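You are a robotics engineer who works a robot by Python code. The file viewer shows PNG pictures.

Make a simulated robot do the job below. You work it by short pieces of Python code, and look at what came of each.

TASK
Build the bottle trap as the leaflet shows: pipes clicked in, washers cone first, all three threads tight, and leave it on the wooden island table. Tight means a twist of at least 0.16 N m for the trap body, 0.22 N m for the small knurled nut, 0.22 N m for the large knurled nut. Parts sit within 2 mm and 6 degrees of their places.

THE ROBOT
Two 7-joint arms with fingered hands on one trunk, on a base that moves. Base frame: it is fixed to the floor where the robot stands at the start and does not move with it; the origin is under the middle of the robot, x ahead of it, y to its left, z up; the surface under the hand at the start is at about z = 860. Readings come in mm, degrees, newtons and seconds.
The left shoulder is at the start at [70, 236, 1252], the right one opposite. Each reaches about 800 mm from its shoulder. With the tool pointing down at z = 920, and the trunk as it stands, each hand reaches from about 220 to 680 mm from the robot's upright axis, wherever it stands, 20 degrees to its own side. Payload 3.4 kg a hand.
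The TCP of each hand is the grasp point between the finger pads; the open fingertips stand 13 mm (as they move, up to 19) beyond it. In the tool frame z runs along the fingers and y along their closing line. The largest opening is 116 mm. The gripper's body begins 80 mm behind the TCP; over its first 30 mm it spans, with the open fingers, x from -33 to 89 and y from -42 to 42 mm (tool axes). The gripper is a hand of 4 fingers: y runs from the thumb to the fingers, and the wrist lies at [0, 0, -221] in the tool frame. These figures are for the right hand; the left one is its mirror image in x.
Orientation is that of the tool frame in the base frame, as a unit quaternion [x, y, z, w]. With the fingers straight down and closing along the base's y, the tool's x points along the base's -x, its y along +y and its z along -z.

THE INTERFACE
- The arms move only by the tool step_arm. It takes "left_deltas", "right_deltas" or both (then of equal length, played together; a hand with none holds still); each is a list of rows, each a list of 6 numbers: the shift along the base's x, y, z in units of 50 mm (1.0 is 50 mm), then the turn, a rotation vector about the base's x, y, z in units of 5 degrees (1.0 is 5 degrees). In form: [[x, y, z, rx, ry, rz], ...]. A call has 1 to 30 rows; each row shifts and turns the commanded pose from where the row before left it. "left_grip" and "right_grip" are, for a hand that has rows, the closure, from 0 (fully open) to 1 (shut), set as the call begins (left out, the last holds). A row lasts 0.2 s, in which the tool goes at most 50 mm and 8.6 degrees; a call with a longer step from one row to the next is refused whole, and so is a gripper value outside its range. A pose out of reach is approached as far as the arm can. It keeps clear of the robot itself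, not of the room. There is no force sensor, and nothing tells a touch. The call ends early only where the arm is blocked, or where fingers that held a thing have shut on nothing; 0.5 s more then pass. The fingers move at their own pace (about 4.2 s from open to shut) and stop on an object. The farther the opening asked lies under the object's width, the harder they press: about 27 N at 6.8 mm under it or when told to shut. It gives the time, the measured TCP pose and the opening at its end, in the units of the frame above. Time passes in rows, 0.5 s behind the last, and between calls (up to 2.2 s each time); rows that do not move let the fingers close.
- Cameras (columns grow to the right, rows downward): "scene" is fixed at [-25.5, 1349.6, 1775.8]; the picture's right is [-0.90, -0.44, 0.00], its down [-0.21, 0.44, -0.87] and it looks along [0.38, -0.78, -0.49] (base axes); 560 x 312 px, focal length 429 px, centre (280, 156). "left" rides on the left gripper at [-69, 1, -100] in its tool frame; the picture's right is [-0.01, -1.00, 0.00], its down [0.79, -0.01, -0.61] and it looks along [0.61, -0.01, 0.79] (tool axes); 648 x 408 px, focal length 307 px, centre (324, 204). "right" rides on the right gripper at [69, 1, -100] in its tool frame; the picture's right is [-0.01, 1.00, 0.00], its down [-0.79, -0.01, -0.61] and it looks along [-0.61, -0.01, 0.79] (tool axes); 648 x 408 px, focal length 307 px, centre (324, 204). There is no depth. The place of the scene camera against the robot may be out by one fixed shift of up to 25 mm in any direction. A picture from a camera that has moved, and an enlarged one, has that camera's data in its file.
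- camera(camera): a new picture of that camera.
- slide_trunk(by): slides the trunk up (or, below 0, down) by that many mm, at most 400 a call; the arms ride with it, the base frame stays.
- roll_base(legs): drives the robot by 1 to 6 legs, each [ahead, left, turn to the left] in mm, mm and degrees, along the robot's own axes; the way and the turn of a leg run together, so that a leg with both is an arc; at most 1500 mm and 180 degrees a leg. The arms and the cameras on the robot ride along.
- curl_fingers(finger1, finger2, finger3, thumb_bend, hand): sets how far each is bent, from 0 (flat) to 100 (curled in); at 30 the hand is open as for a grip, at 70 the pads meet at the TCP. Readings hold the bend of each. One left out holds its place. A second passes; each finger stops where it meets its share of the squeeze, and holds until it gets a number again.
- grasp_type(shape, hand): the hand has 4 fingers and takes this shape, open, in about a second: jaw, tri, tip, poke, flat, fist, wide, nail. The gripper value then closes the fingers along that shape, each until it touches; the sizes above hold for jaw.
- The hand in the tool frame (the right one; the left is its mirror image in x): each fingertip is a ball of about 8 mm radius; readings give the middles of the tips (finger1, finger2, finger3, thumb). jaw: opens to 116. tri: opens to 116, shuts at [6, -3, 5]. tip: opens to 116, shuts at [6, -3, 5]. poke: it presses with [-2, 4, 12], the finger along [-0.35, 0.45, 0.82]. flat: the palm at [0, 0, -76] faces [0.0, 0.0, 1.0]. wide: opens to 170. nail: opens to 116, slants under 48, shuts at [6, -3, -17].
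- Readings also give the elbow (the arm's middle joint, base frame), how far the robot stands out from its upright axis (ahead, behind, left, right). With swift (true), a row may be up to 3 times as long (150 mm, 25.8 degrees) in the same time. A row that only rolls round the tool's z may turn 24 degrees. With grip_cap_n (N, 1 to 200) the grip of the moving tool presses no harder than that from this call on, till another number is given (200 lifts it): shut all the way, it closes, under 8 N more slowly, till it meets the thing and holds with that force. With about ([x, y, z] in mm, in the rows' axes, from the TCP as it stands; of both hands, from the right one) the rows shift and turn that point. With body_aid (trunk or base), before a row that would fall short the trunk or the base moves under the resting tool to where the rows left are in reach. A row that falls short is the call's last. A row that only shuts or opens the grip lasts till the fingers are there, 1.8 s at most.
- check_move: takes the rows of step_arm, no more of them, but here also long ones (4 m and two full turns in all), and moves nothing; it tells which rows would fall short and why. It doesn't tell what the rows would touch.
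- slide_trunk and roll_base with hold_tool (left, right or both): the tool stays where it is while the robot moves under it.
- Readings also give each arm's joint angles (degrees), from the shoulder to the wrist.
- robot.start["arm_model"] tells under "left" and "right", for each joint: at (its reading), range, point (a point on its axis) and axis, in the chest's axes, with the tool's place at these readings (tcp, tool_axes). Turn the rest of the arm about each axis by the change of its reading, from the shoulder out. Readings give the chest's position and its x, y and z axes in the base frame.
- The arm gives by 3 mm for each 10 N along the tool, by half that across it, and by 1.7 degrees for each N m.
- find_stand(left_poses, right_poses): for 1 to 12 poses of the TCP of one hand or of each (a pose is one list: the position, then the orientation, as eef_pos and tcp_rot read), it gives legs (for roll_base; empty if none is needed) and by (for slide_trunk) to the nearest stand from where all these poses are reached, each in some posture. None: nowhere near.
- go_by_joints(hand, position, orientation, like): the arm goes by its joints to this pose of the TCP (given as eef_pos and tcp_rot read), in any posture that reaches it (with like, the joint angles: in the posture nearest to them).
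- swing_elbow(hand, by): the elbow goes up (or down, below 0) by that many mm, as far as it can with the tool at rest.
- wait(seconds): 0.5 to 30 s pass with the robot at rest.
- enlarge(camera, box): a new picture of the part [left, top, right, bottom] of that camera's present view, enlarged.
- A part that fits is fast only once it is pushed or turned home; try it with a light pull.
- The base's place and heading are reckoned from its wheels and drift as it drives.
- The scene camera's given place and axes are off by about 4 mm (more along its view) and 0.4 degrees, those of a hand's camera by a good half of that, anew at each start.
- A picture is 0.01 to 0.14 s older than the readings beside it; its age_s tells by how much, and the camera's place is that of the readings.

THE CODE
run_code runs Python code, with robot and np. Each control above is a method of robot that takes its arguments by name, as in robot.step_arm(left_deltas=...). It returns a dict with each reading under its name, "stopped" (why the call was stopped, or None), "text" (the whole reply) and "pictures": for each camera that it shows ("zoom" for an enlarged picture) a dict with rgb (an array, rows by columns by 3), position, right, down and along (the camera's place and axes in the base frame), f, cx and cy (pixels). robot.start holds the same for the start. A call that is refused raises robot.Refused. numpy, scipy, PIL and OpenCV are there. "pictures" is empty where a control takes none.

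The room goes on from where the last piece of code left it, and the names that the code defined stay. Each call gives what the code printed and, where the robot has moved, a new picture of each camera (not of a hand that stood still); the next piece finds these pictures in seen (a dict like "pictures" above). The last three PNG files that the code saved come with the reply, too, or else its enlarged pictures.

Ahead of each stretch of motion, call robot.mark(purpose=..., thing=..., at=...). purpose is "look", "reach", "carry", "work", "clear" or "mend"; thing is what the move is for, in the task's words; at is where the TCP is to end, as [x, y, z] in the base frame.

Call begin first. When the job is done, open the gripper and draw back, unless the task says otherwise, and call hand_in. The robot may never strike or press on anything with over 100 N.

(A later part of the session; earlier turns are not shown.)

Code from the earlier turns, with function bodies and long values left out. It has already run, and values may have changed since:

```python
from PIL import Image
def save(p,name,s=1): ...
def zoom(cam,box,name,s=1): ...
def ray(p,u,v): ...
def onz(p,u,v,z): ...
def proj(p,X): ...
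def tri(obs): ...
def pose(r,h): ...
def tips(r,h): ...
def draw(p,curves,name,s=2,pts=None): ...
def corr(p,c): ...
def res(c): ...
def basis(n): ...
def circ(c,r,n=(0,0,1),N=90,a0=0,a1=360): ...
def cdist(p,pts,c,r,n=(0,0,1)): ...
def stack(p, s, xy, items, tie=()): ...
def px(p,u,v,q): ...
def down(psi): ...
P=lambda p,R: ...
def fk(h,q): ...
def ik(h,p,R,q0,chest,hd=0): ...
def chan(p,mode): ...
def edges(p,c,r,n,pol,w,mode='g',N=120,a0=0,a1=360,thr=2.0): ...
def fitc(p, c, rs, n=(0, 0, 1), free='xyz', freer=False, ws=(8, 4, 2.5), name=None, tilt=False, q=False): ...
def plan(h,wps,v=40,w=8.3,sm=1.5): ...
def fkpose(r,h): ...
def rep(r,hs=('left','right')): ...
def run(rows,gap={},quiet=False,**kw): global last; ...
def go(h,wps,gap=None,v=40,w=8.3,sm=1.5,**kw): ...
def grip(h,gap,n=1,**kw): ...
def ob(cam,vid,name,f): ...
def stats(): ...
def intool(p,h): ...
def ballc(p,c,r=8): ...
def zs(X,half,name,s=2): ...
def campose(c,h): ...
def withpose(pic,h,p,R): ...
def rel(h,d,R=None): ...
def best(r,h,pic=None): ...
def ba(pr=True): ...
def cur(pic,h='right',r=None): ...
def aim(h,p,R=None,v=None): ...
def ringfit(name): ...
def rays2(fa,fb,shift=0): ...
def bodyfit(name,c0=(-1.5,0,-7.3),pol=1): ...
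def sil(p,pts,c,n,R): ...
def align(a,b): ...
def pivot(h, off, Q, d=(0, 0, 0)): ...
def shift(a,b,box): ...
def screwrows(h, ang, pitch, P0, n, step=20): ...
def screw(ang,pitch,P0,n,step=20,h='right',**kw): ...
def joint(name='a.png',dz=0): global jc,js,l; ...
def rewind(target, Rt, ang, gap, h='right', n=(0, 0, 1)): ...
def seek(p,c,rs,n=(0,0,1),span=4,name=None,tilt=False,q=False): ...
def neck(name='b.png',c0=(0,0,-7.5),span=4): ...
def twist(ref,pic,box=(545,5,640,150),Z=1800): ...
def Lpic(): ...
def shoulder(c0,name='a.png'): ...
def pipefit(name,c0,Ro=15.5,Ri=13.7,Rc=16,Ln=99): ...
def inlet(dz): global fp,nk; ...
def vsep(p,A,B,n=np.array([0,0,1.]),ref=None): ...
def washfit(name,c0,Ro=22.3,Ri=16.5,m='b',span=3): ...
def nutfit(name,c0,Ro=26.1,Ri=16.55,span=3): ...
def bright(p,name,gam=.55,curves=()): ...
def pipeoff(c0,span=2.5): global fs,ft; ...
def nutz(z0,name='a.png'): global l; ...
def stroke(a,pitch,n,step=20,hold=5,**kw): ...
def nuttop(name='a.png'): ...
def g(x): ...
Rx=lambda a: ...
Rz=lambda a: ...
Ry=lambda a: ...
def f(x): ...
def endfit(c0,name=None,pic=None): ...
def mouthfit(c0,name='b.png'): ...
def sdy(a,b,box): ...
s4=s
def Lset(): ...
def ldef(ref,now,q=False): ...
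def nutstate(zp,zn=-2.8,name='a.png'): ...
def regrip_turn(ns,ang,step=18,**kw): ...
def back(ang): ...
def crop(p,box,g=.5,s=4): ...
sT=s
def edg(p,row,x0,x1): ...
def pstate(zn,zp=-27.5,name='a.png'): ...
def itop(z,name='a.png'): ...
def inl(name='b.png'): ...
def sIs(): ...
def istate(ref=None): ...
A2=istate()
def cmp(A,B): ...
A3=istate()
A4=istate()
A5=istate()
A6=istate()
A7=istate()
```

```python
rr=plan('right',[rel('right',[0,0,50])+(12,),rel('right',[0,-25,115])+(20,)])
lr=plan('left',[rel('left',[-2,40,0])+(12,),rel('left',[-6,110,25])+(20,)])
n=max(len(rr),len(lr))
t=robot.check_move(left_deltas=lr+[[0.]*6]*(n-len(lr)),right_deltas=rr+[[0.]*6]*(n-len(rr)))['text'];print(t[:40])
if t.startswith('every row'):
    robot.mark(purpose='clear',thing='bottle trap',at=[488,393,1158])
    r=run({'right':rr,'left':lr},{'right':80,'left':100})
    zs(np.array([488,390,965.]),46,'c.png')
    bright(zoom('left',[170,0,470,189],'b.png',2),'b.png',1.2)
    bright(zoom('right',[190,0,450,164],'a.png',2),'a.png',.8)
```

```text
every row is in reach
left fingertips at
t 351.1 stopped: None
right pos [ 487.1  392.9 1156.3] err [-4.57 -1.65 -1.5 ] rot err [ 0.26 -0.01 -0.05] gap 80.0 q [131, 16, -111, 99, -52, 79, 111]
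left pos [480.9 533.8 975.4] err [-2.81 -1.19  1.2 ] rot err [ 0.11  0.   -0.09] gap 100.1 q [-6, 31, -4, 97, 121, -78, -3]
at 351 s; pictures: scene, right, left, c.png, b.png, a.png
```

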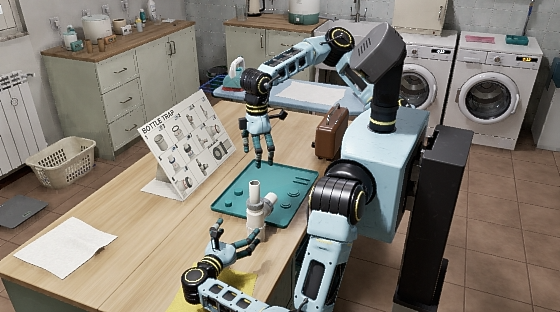

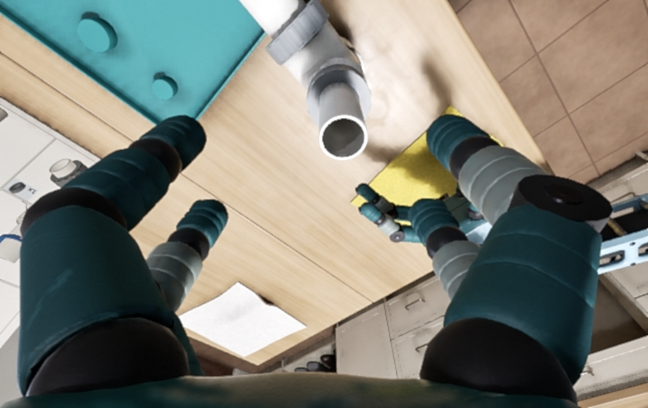

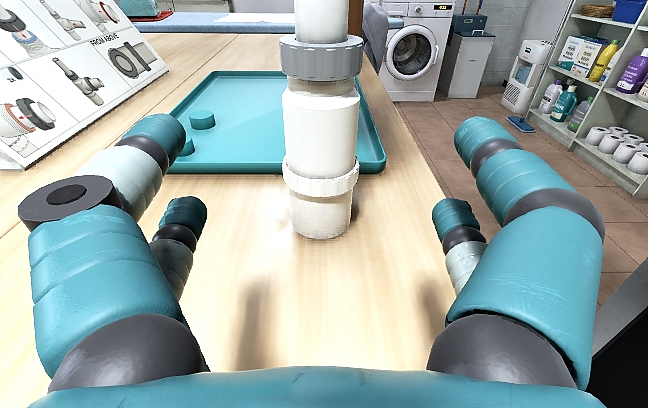

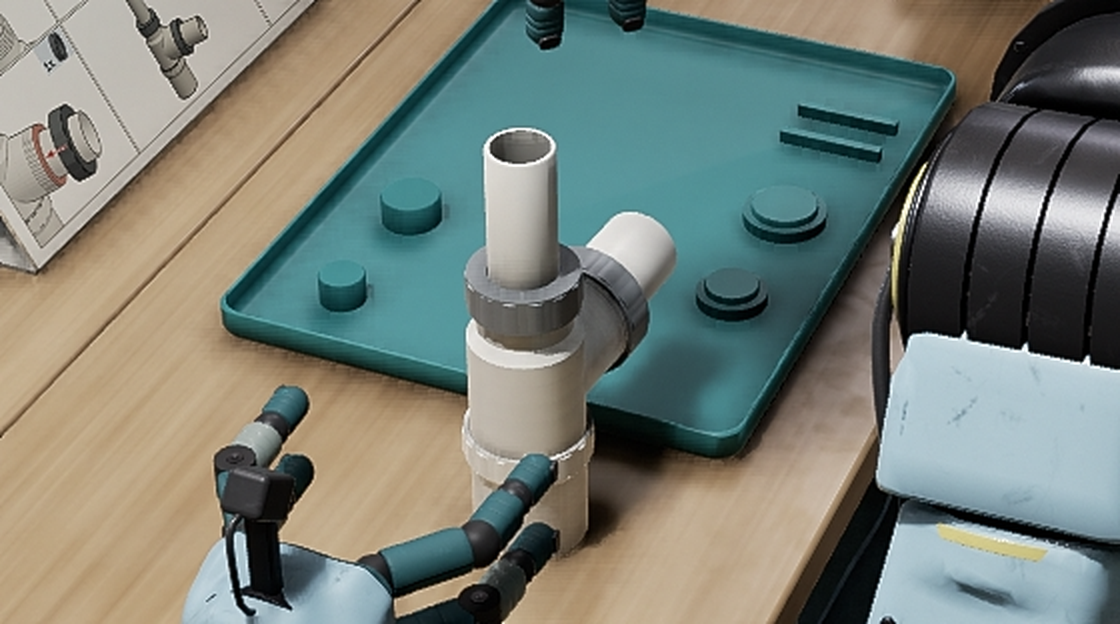

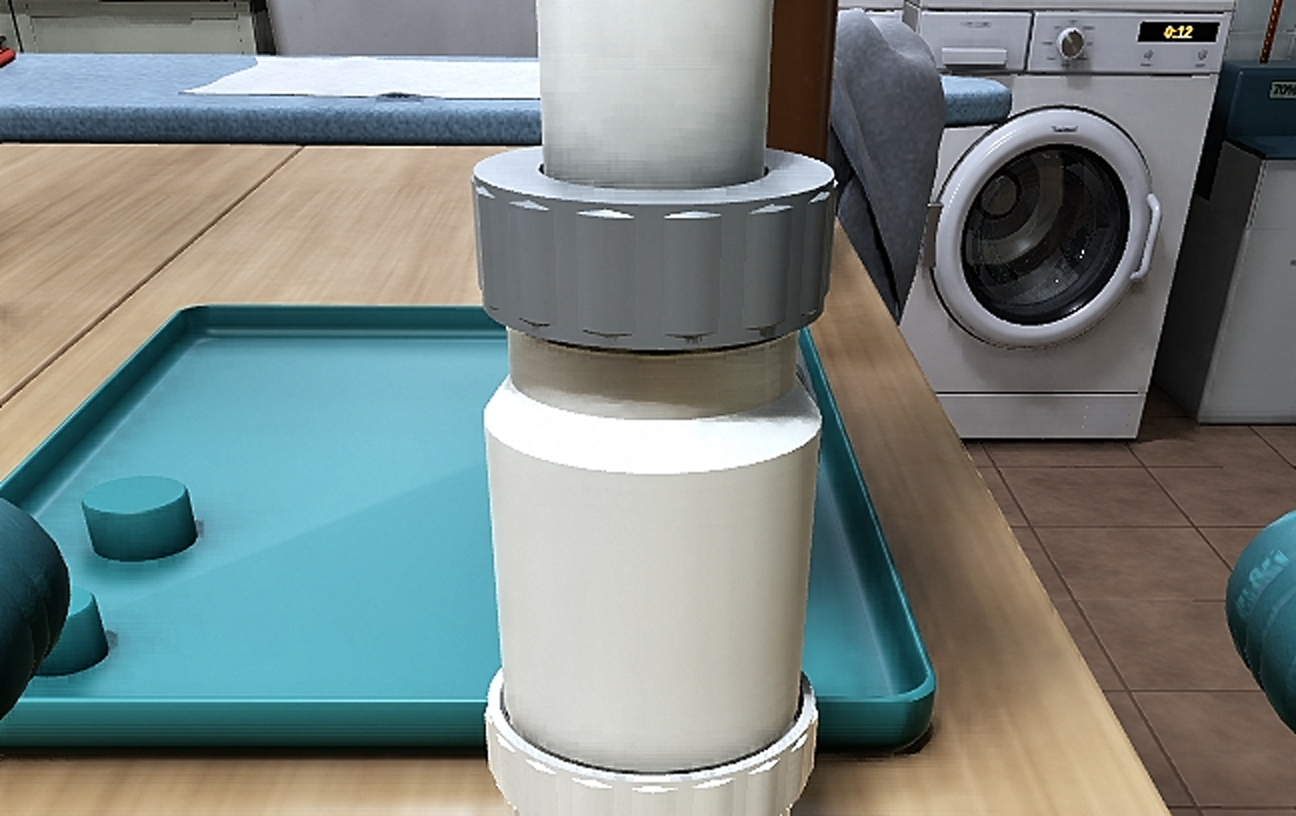

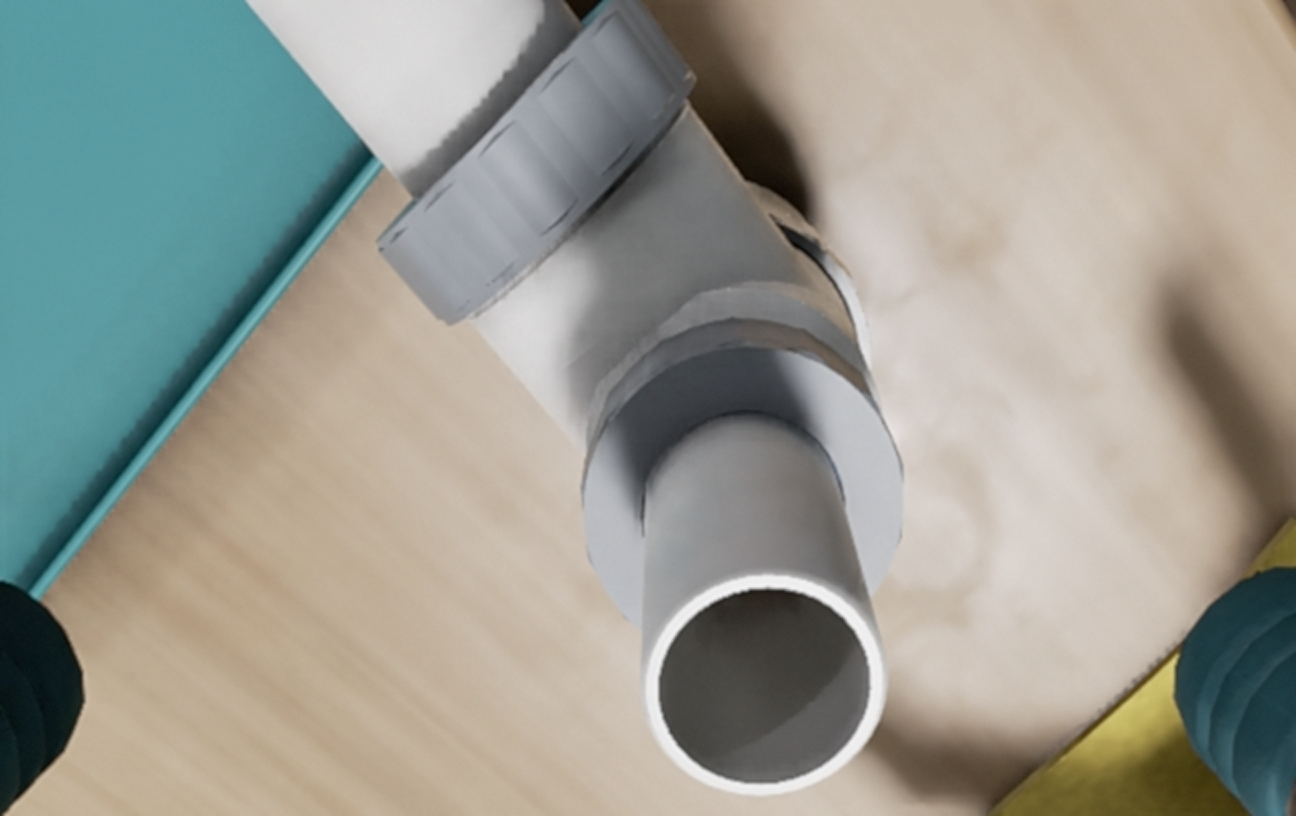

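```python
sE=zs(np.array([488,345,951.]),22,'c.png')
out=[]
for nm,p,z in (('a.png',s4,1058),('b.png',sE,1008)):
    nt=seek(p,[488,418,z],[(26.1,0,0,'r',0,240)],span=7,q=True)
    o=p['position'];c=o+(nt['c']-o)*(z-o[2])/(nt['c'][2]-o[2])
    e=c+[0,-114.6,-58.2]
    b_=basis([0,-1,0])
    f_=fitc(p,e,[(20,0,1,'r',60,215)],n=[0,-1,0],free='yz',ws=(10,5,3),name=nm,q=True)
    print(c,'pipe end against the small nut',f_['c']-c,len(f_['E'][0]))
```

```text
[ 490.71  419.58 1058.  ] pipe end against the small nut [   0.   -112.45  -61.89] 92
[ 489.74  419.65 1008.  ] pipe end against the small nut [   0.   -116.86  -62.29] 120
at 351 s; pictures: c.png, a.png, b.png
```

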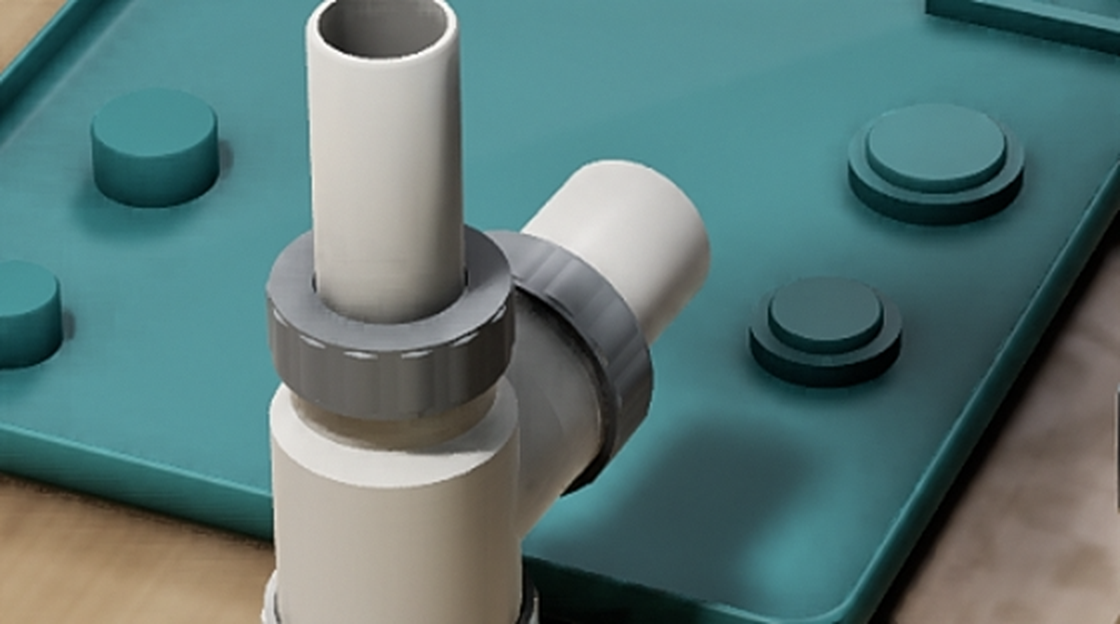

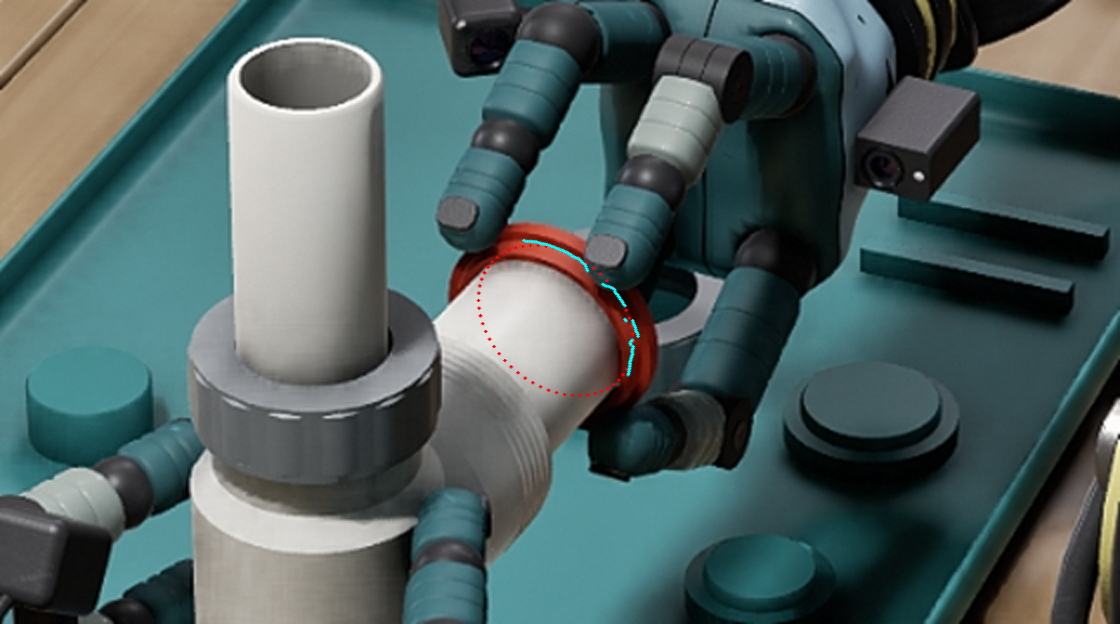

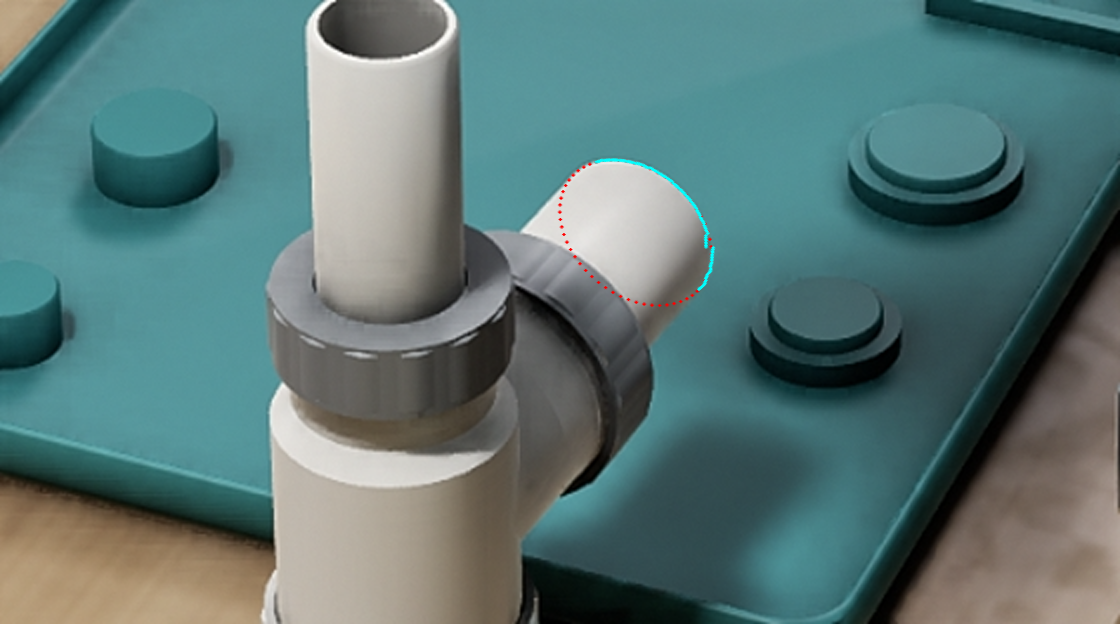

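```python
sE2=zs(np.array([488,335,951.]),14,'c.png')
for nm,p,z in (('a.png',sT,1058),('b.png',sE2,1008)):
    nt=seek(p,[488,418,z],[(26.1,0,0,'r',0,240)],span=7,q=True)
    o=p['position'];c=o+(nt['c']-o)*(z-o[2])/(nt['c'][2]-o[2])
    ny=np.array([0,-1.,0])
    f_=seek(p,c+[0,-115.5,-61],[(20,0,0,'r',85,190)],n=ny,span=2,q=True);f_=fitc(p,o+(f_['c']-o)*(c[0]-o[0])/(f_['c'][0]-o[0]),[(20,0,0,'r',85,190)],n=ny,free='yz',ws=(2,),q=True)
    g_=seek(p,c+[0,-65,-60.5],[(30.1,0,0,'r',100,200)],n=ny,span=2,q=True);g_=fitc(p,o+(g_['c']-o)*(c[0]-o[0])/(g_['c'][0]-o[0]),[(30.1,0,0,'r',100,200)],n=ny,free='yz',ws=(2,),q=True)
    print('end',f_['c']-c,'nut',g_['c']-c,'diff',f_['c']-g_['c'])
    draw(p,[circ(f_['c'],20,ny,60),circ(g_['c'],30.1,ny,60),circ(nt['c'],26.1)],nm,2)
# silhouettes of stub and pipe in the right camera
vr=cur(zoom('right',[200,0,400,126],'c.png',2))
tn=seek(vr,[488,418,1008],[(26.1,0,0,'r')],span=5,q=True)['c'];o=vr['position'];tn=o+(tn-o)*(1008-o[2])/(tn[2]-o[2]);print(tn)
ax=np.array([-.008,-1,0]);c0=tn+[0,0,-59]
draw(vr,[np.vstack([circ(c0+t*ax,20,ax,120) for t in (70,80,90,100)]),np.vstack([circ(c0+t*ax,30.1,ax,120) for t in (47,64.3)])],'c.png',2)
```

```text
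end [   0.   -115.46  -62.31] nut [  0.   -66.49 -62.21] diff [  0.   -48.98  -0.1 ]
end [   0.   -116.44  -61.94] nut [  0.   -65.51 -60.49] diff [  0.   -50.93  -1.46]
[ 487.72  418.09 1008.  ]
at 351 s; pictures: a.png, b.png, c.png
```

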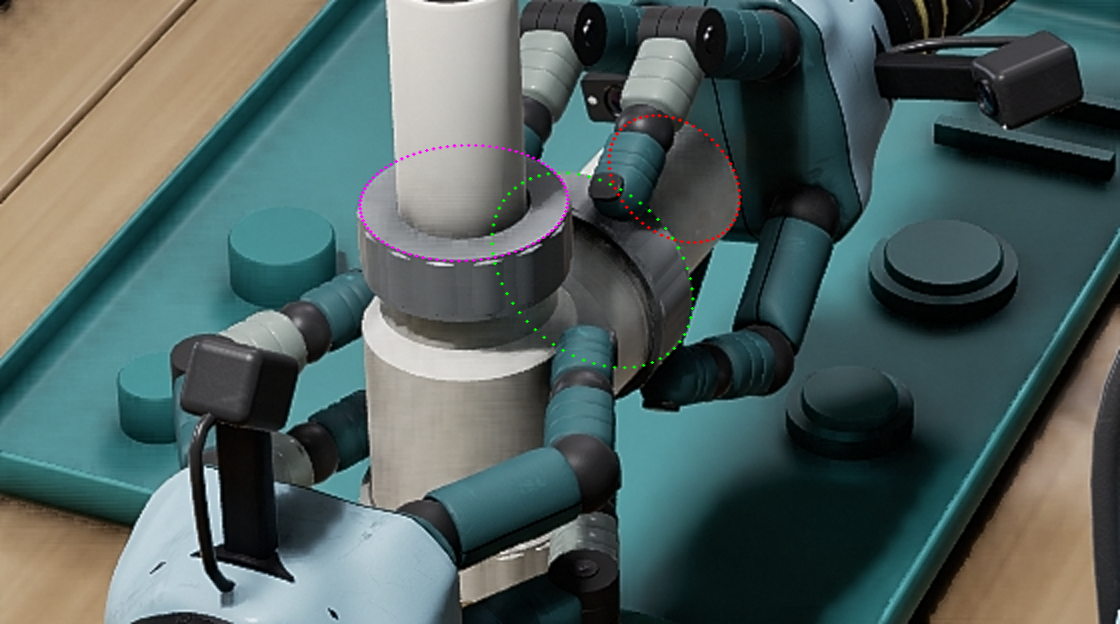

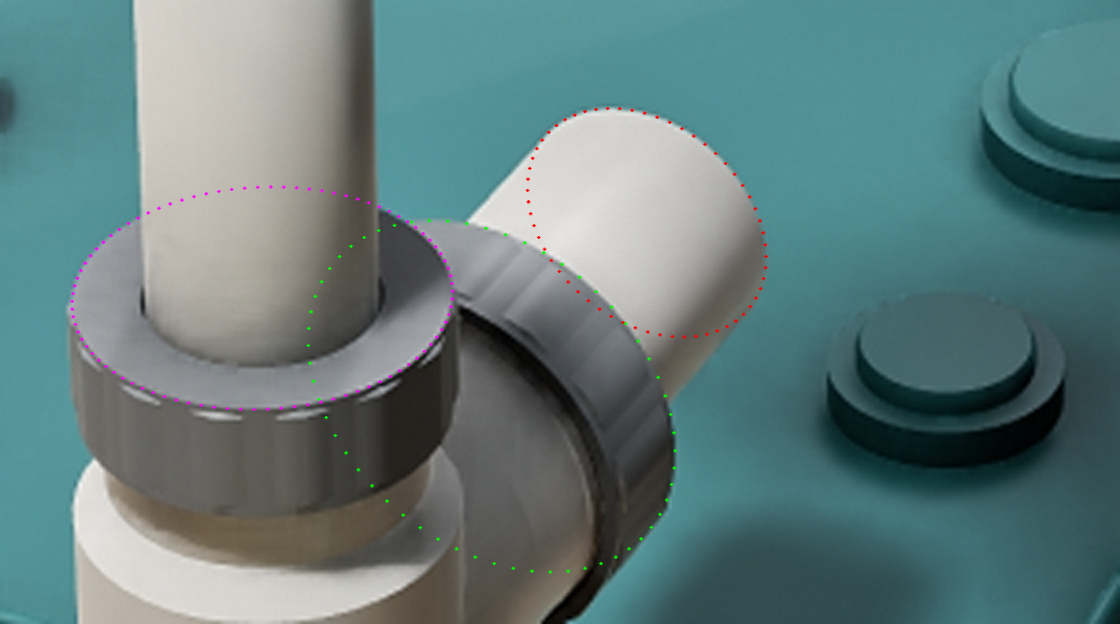

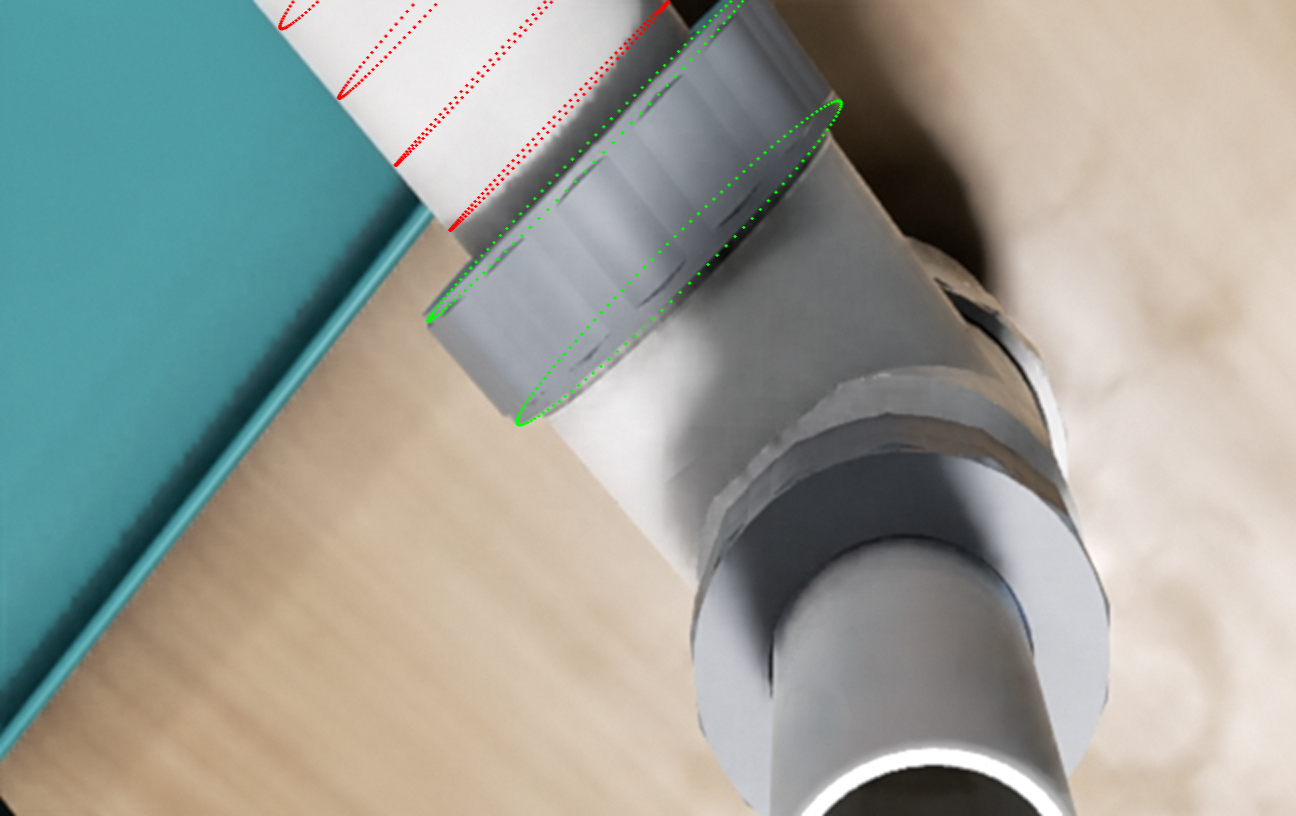

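Request:
hand_in()

```text
Handed in.
```

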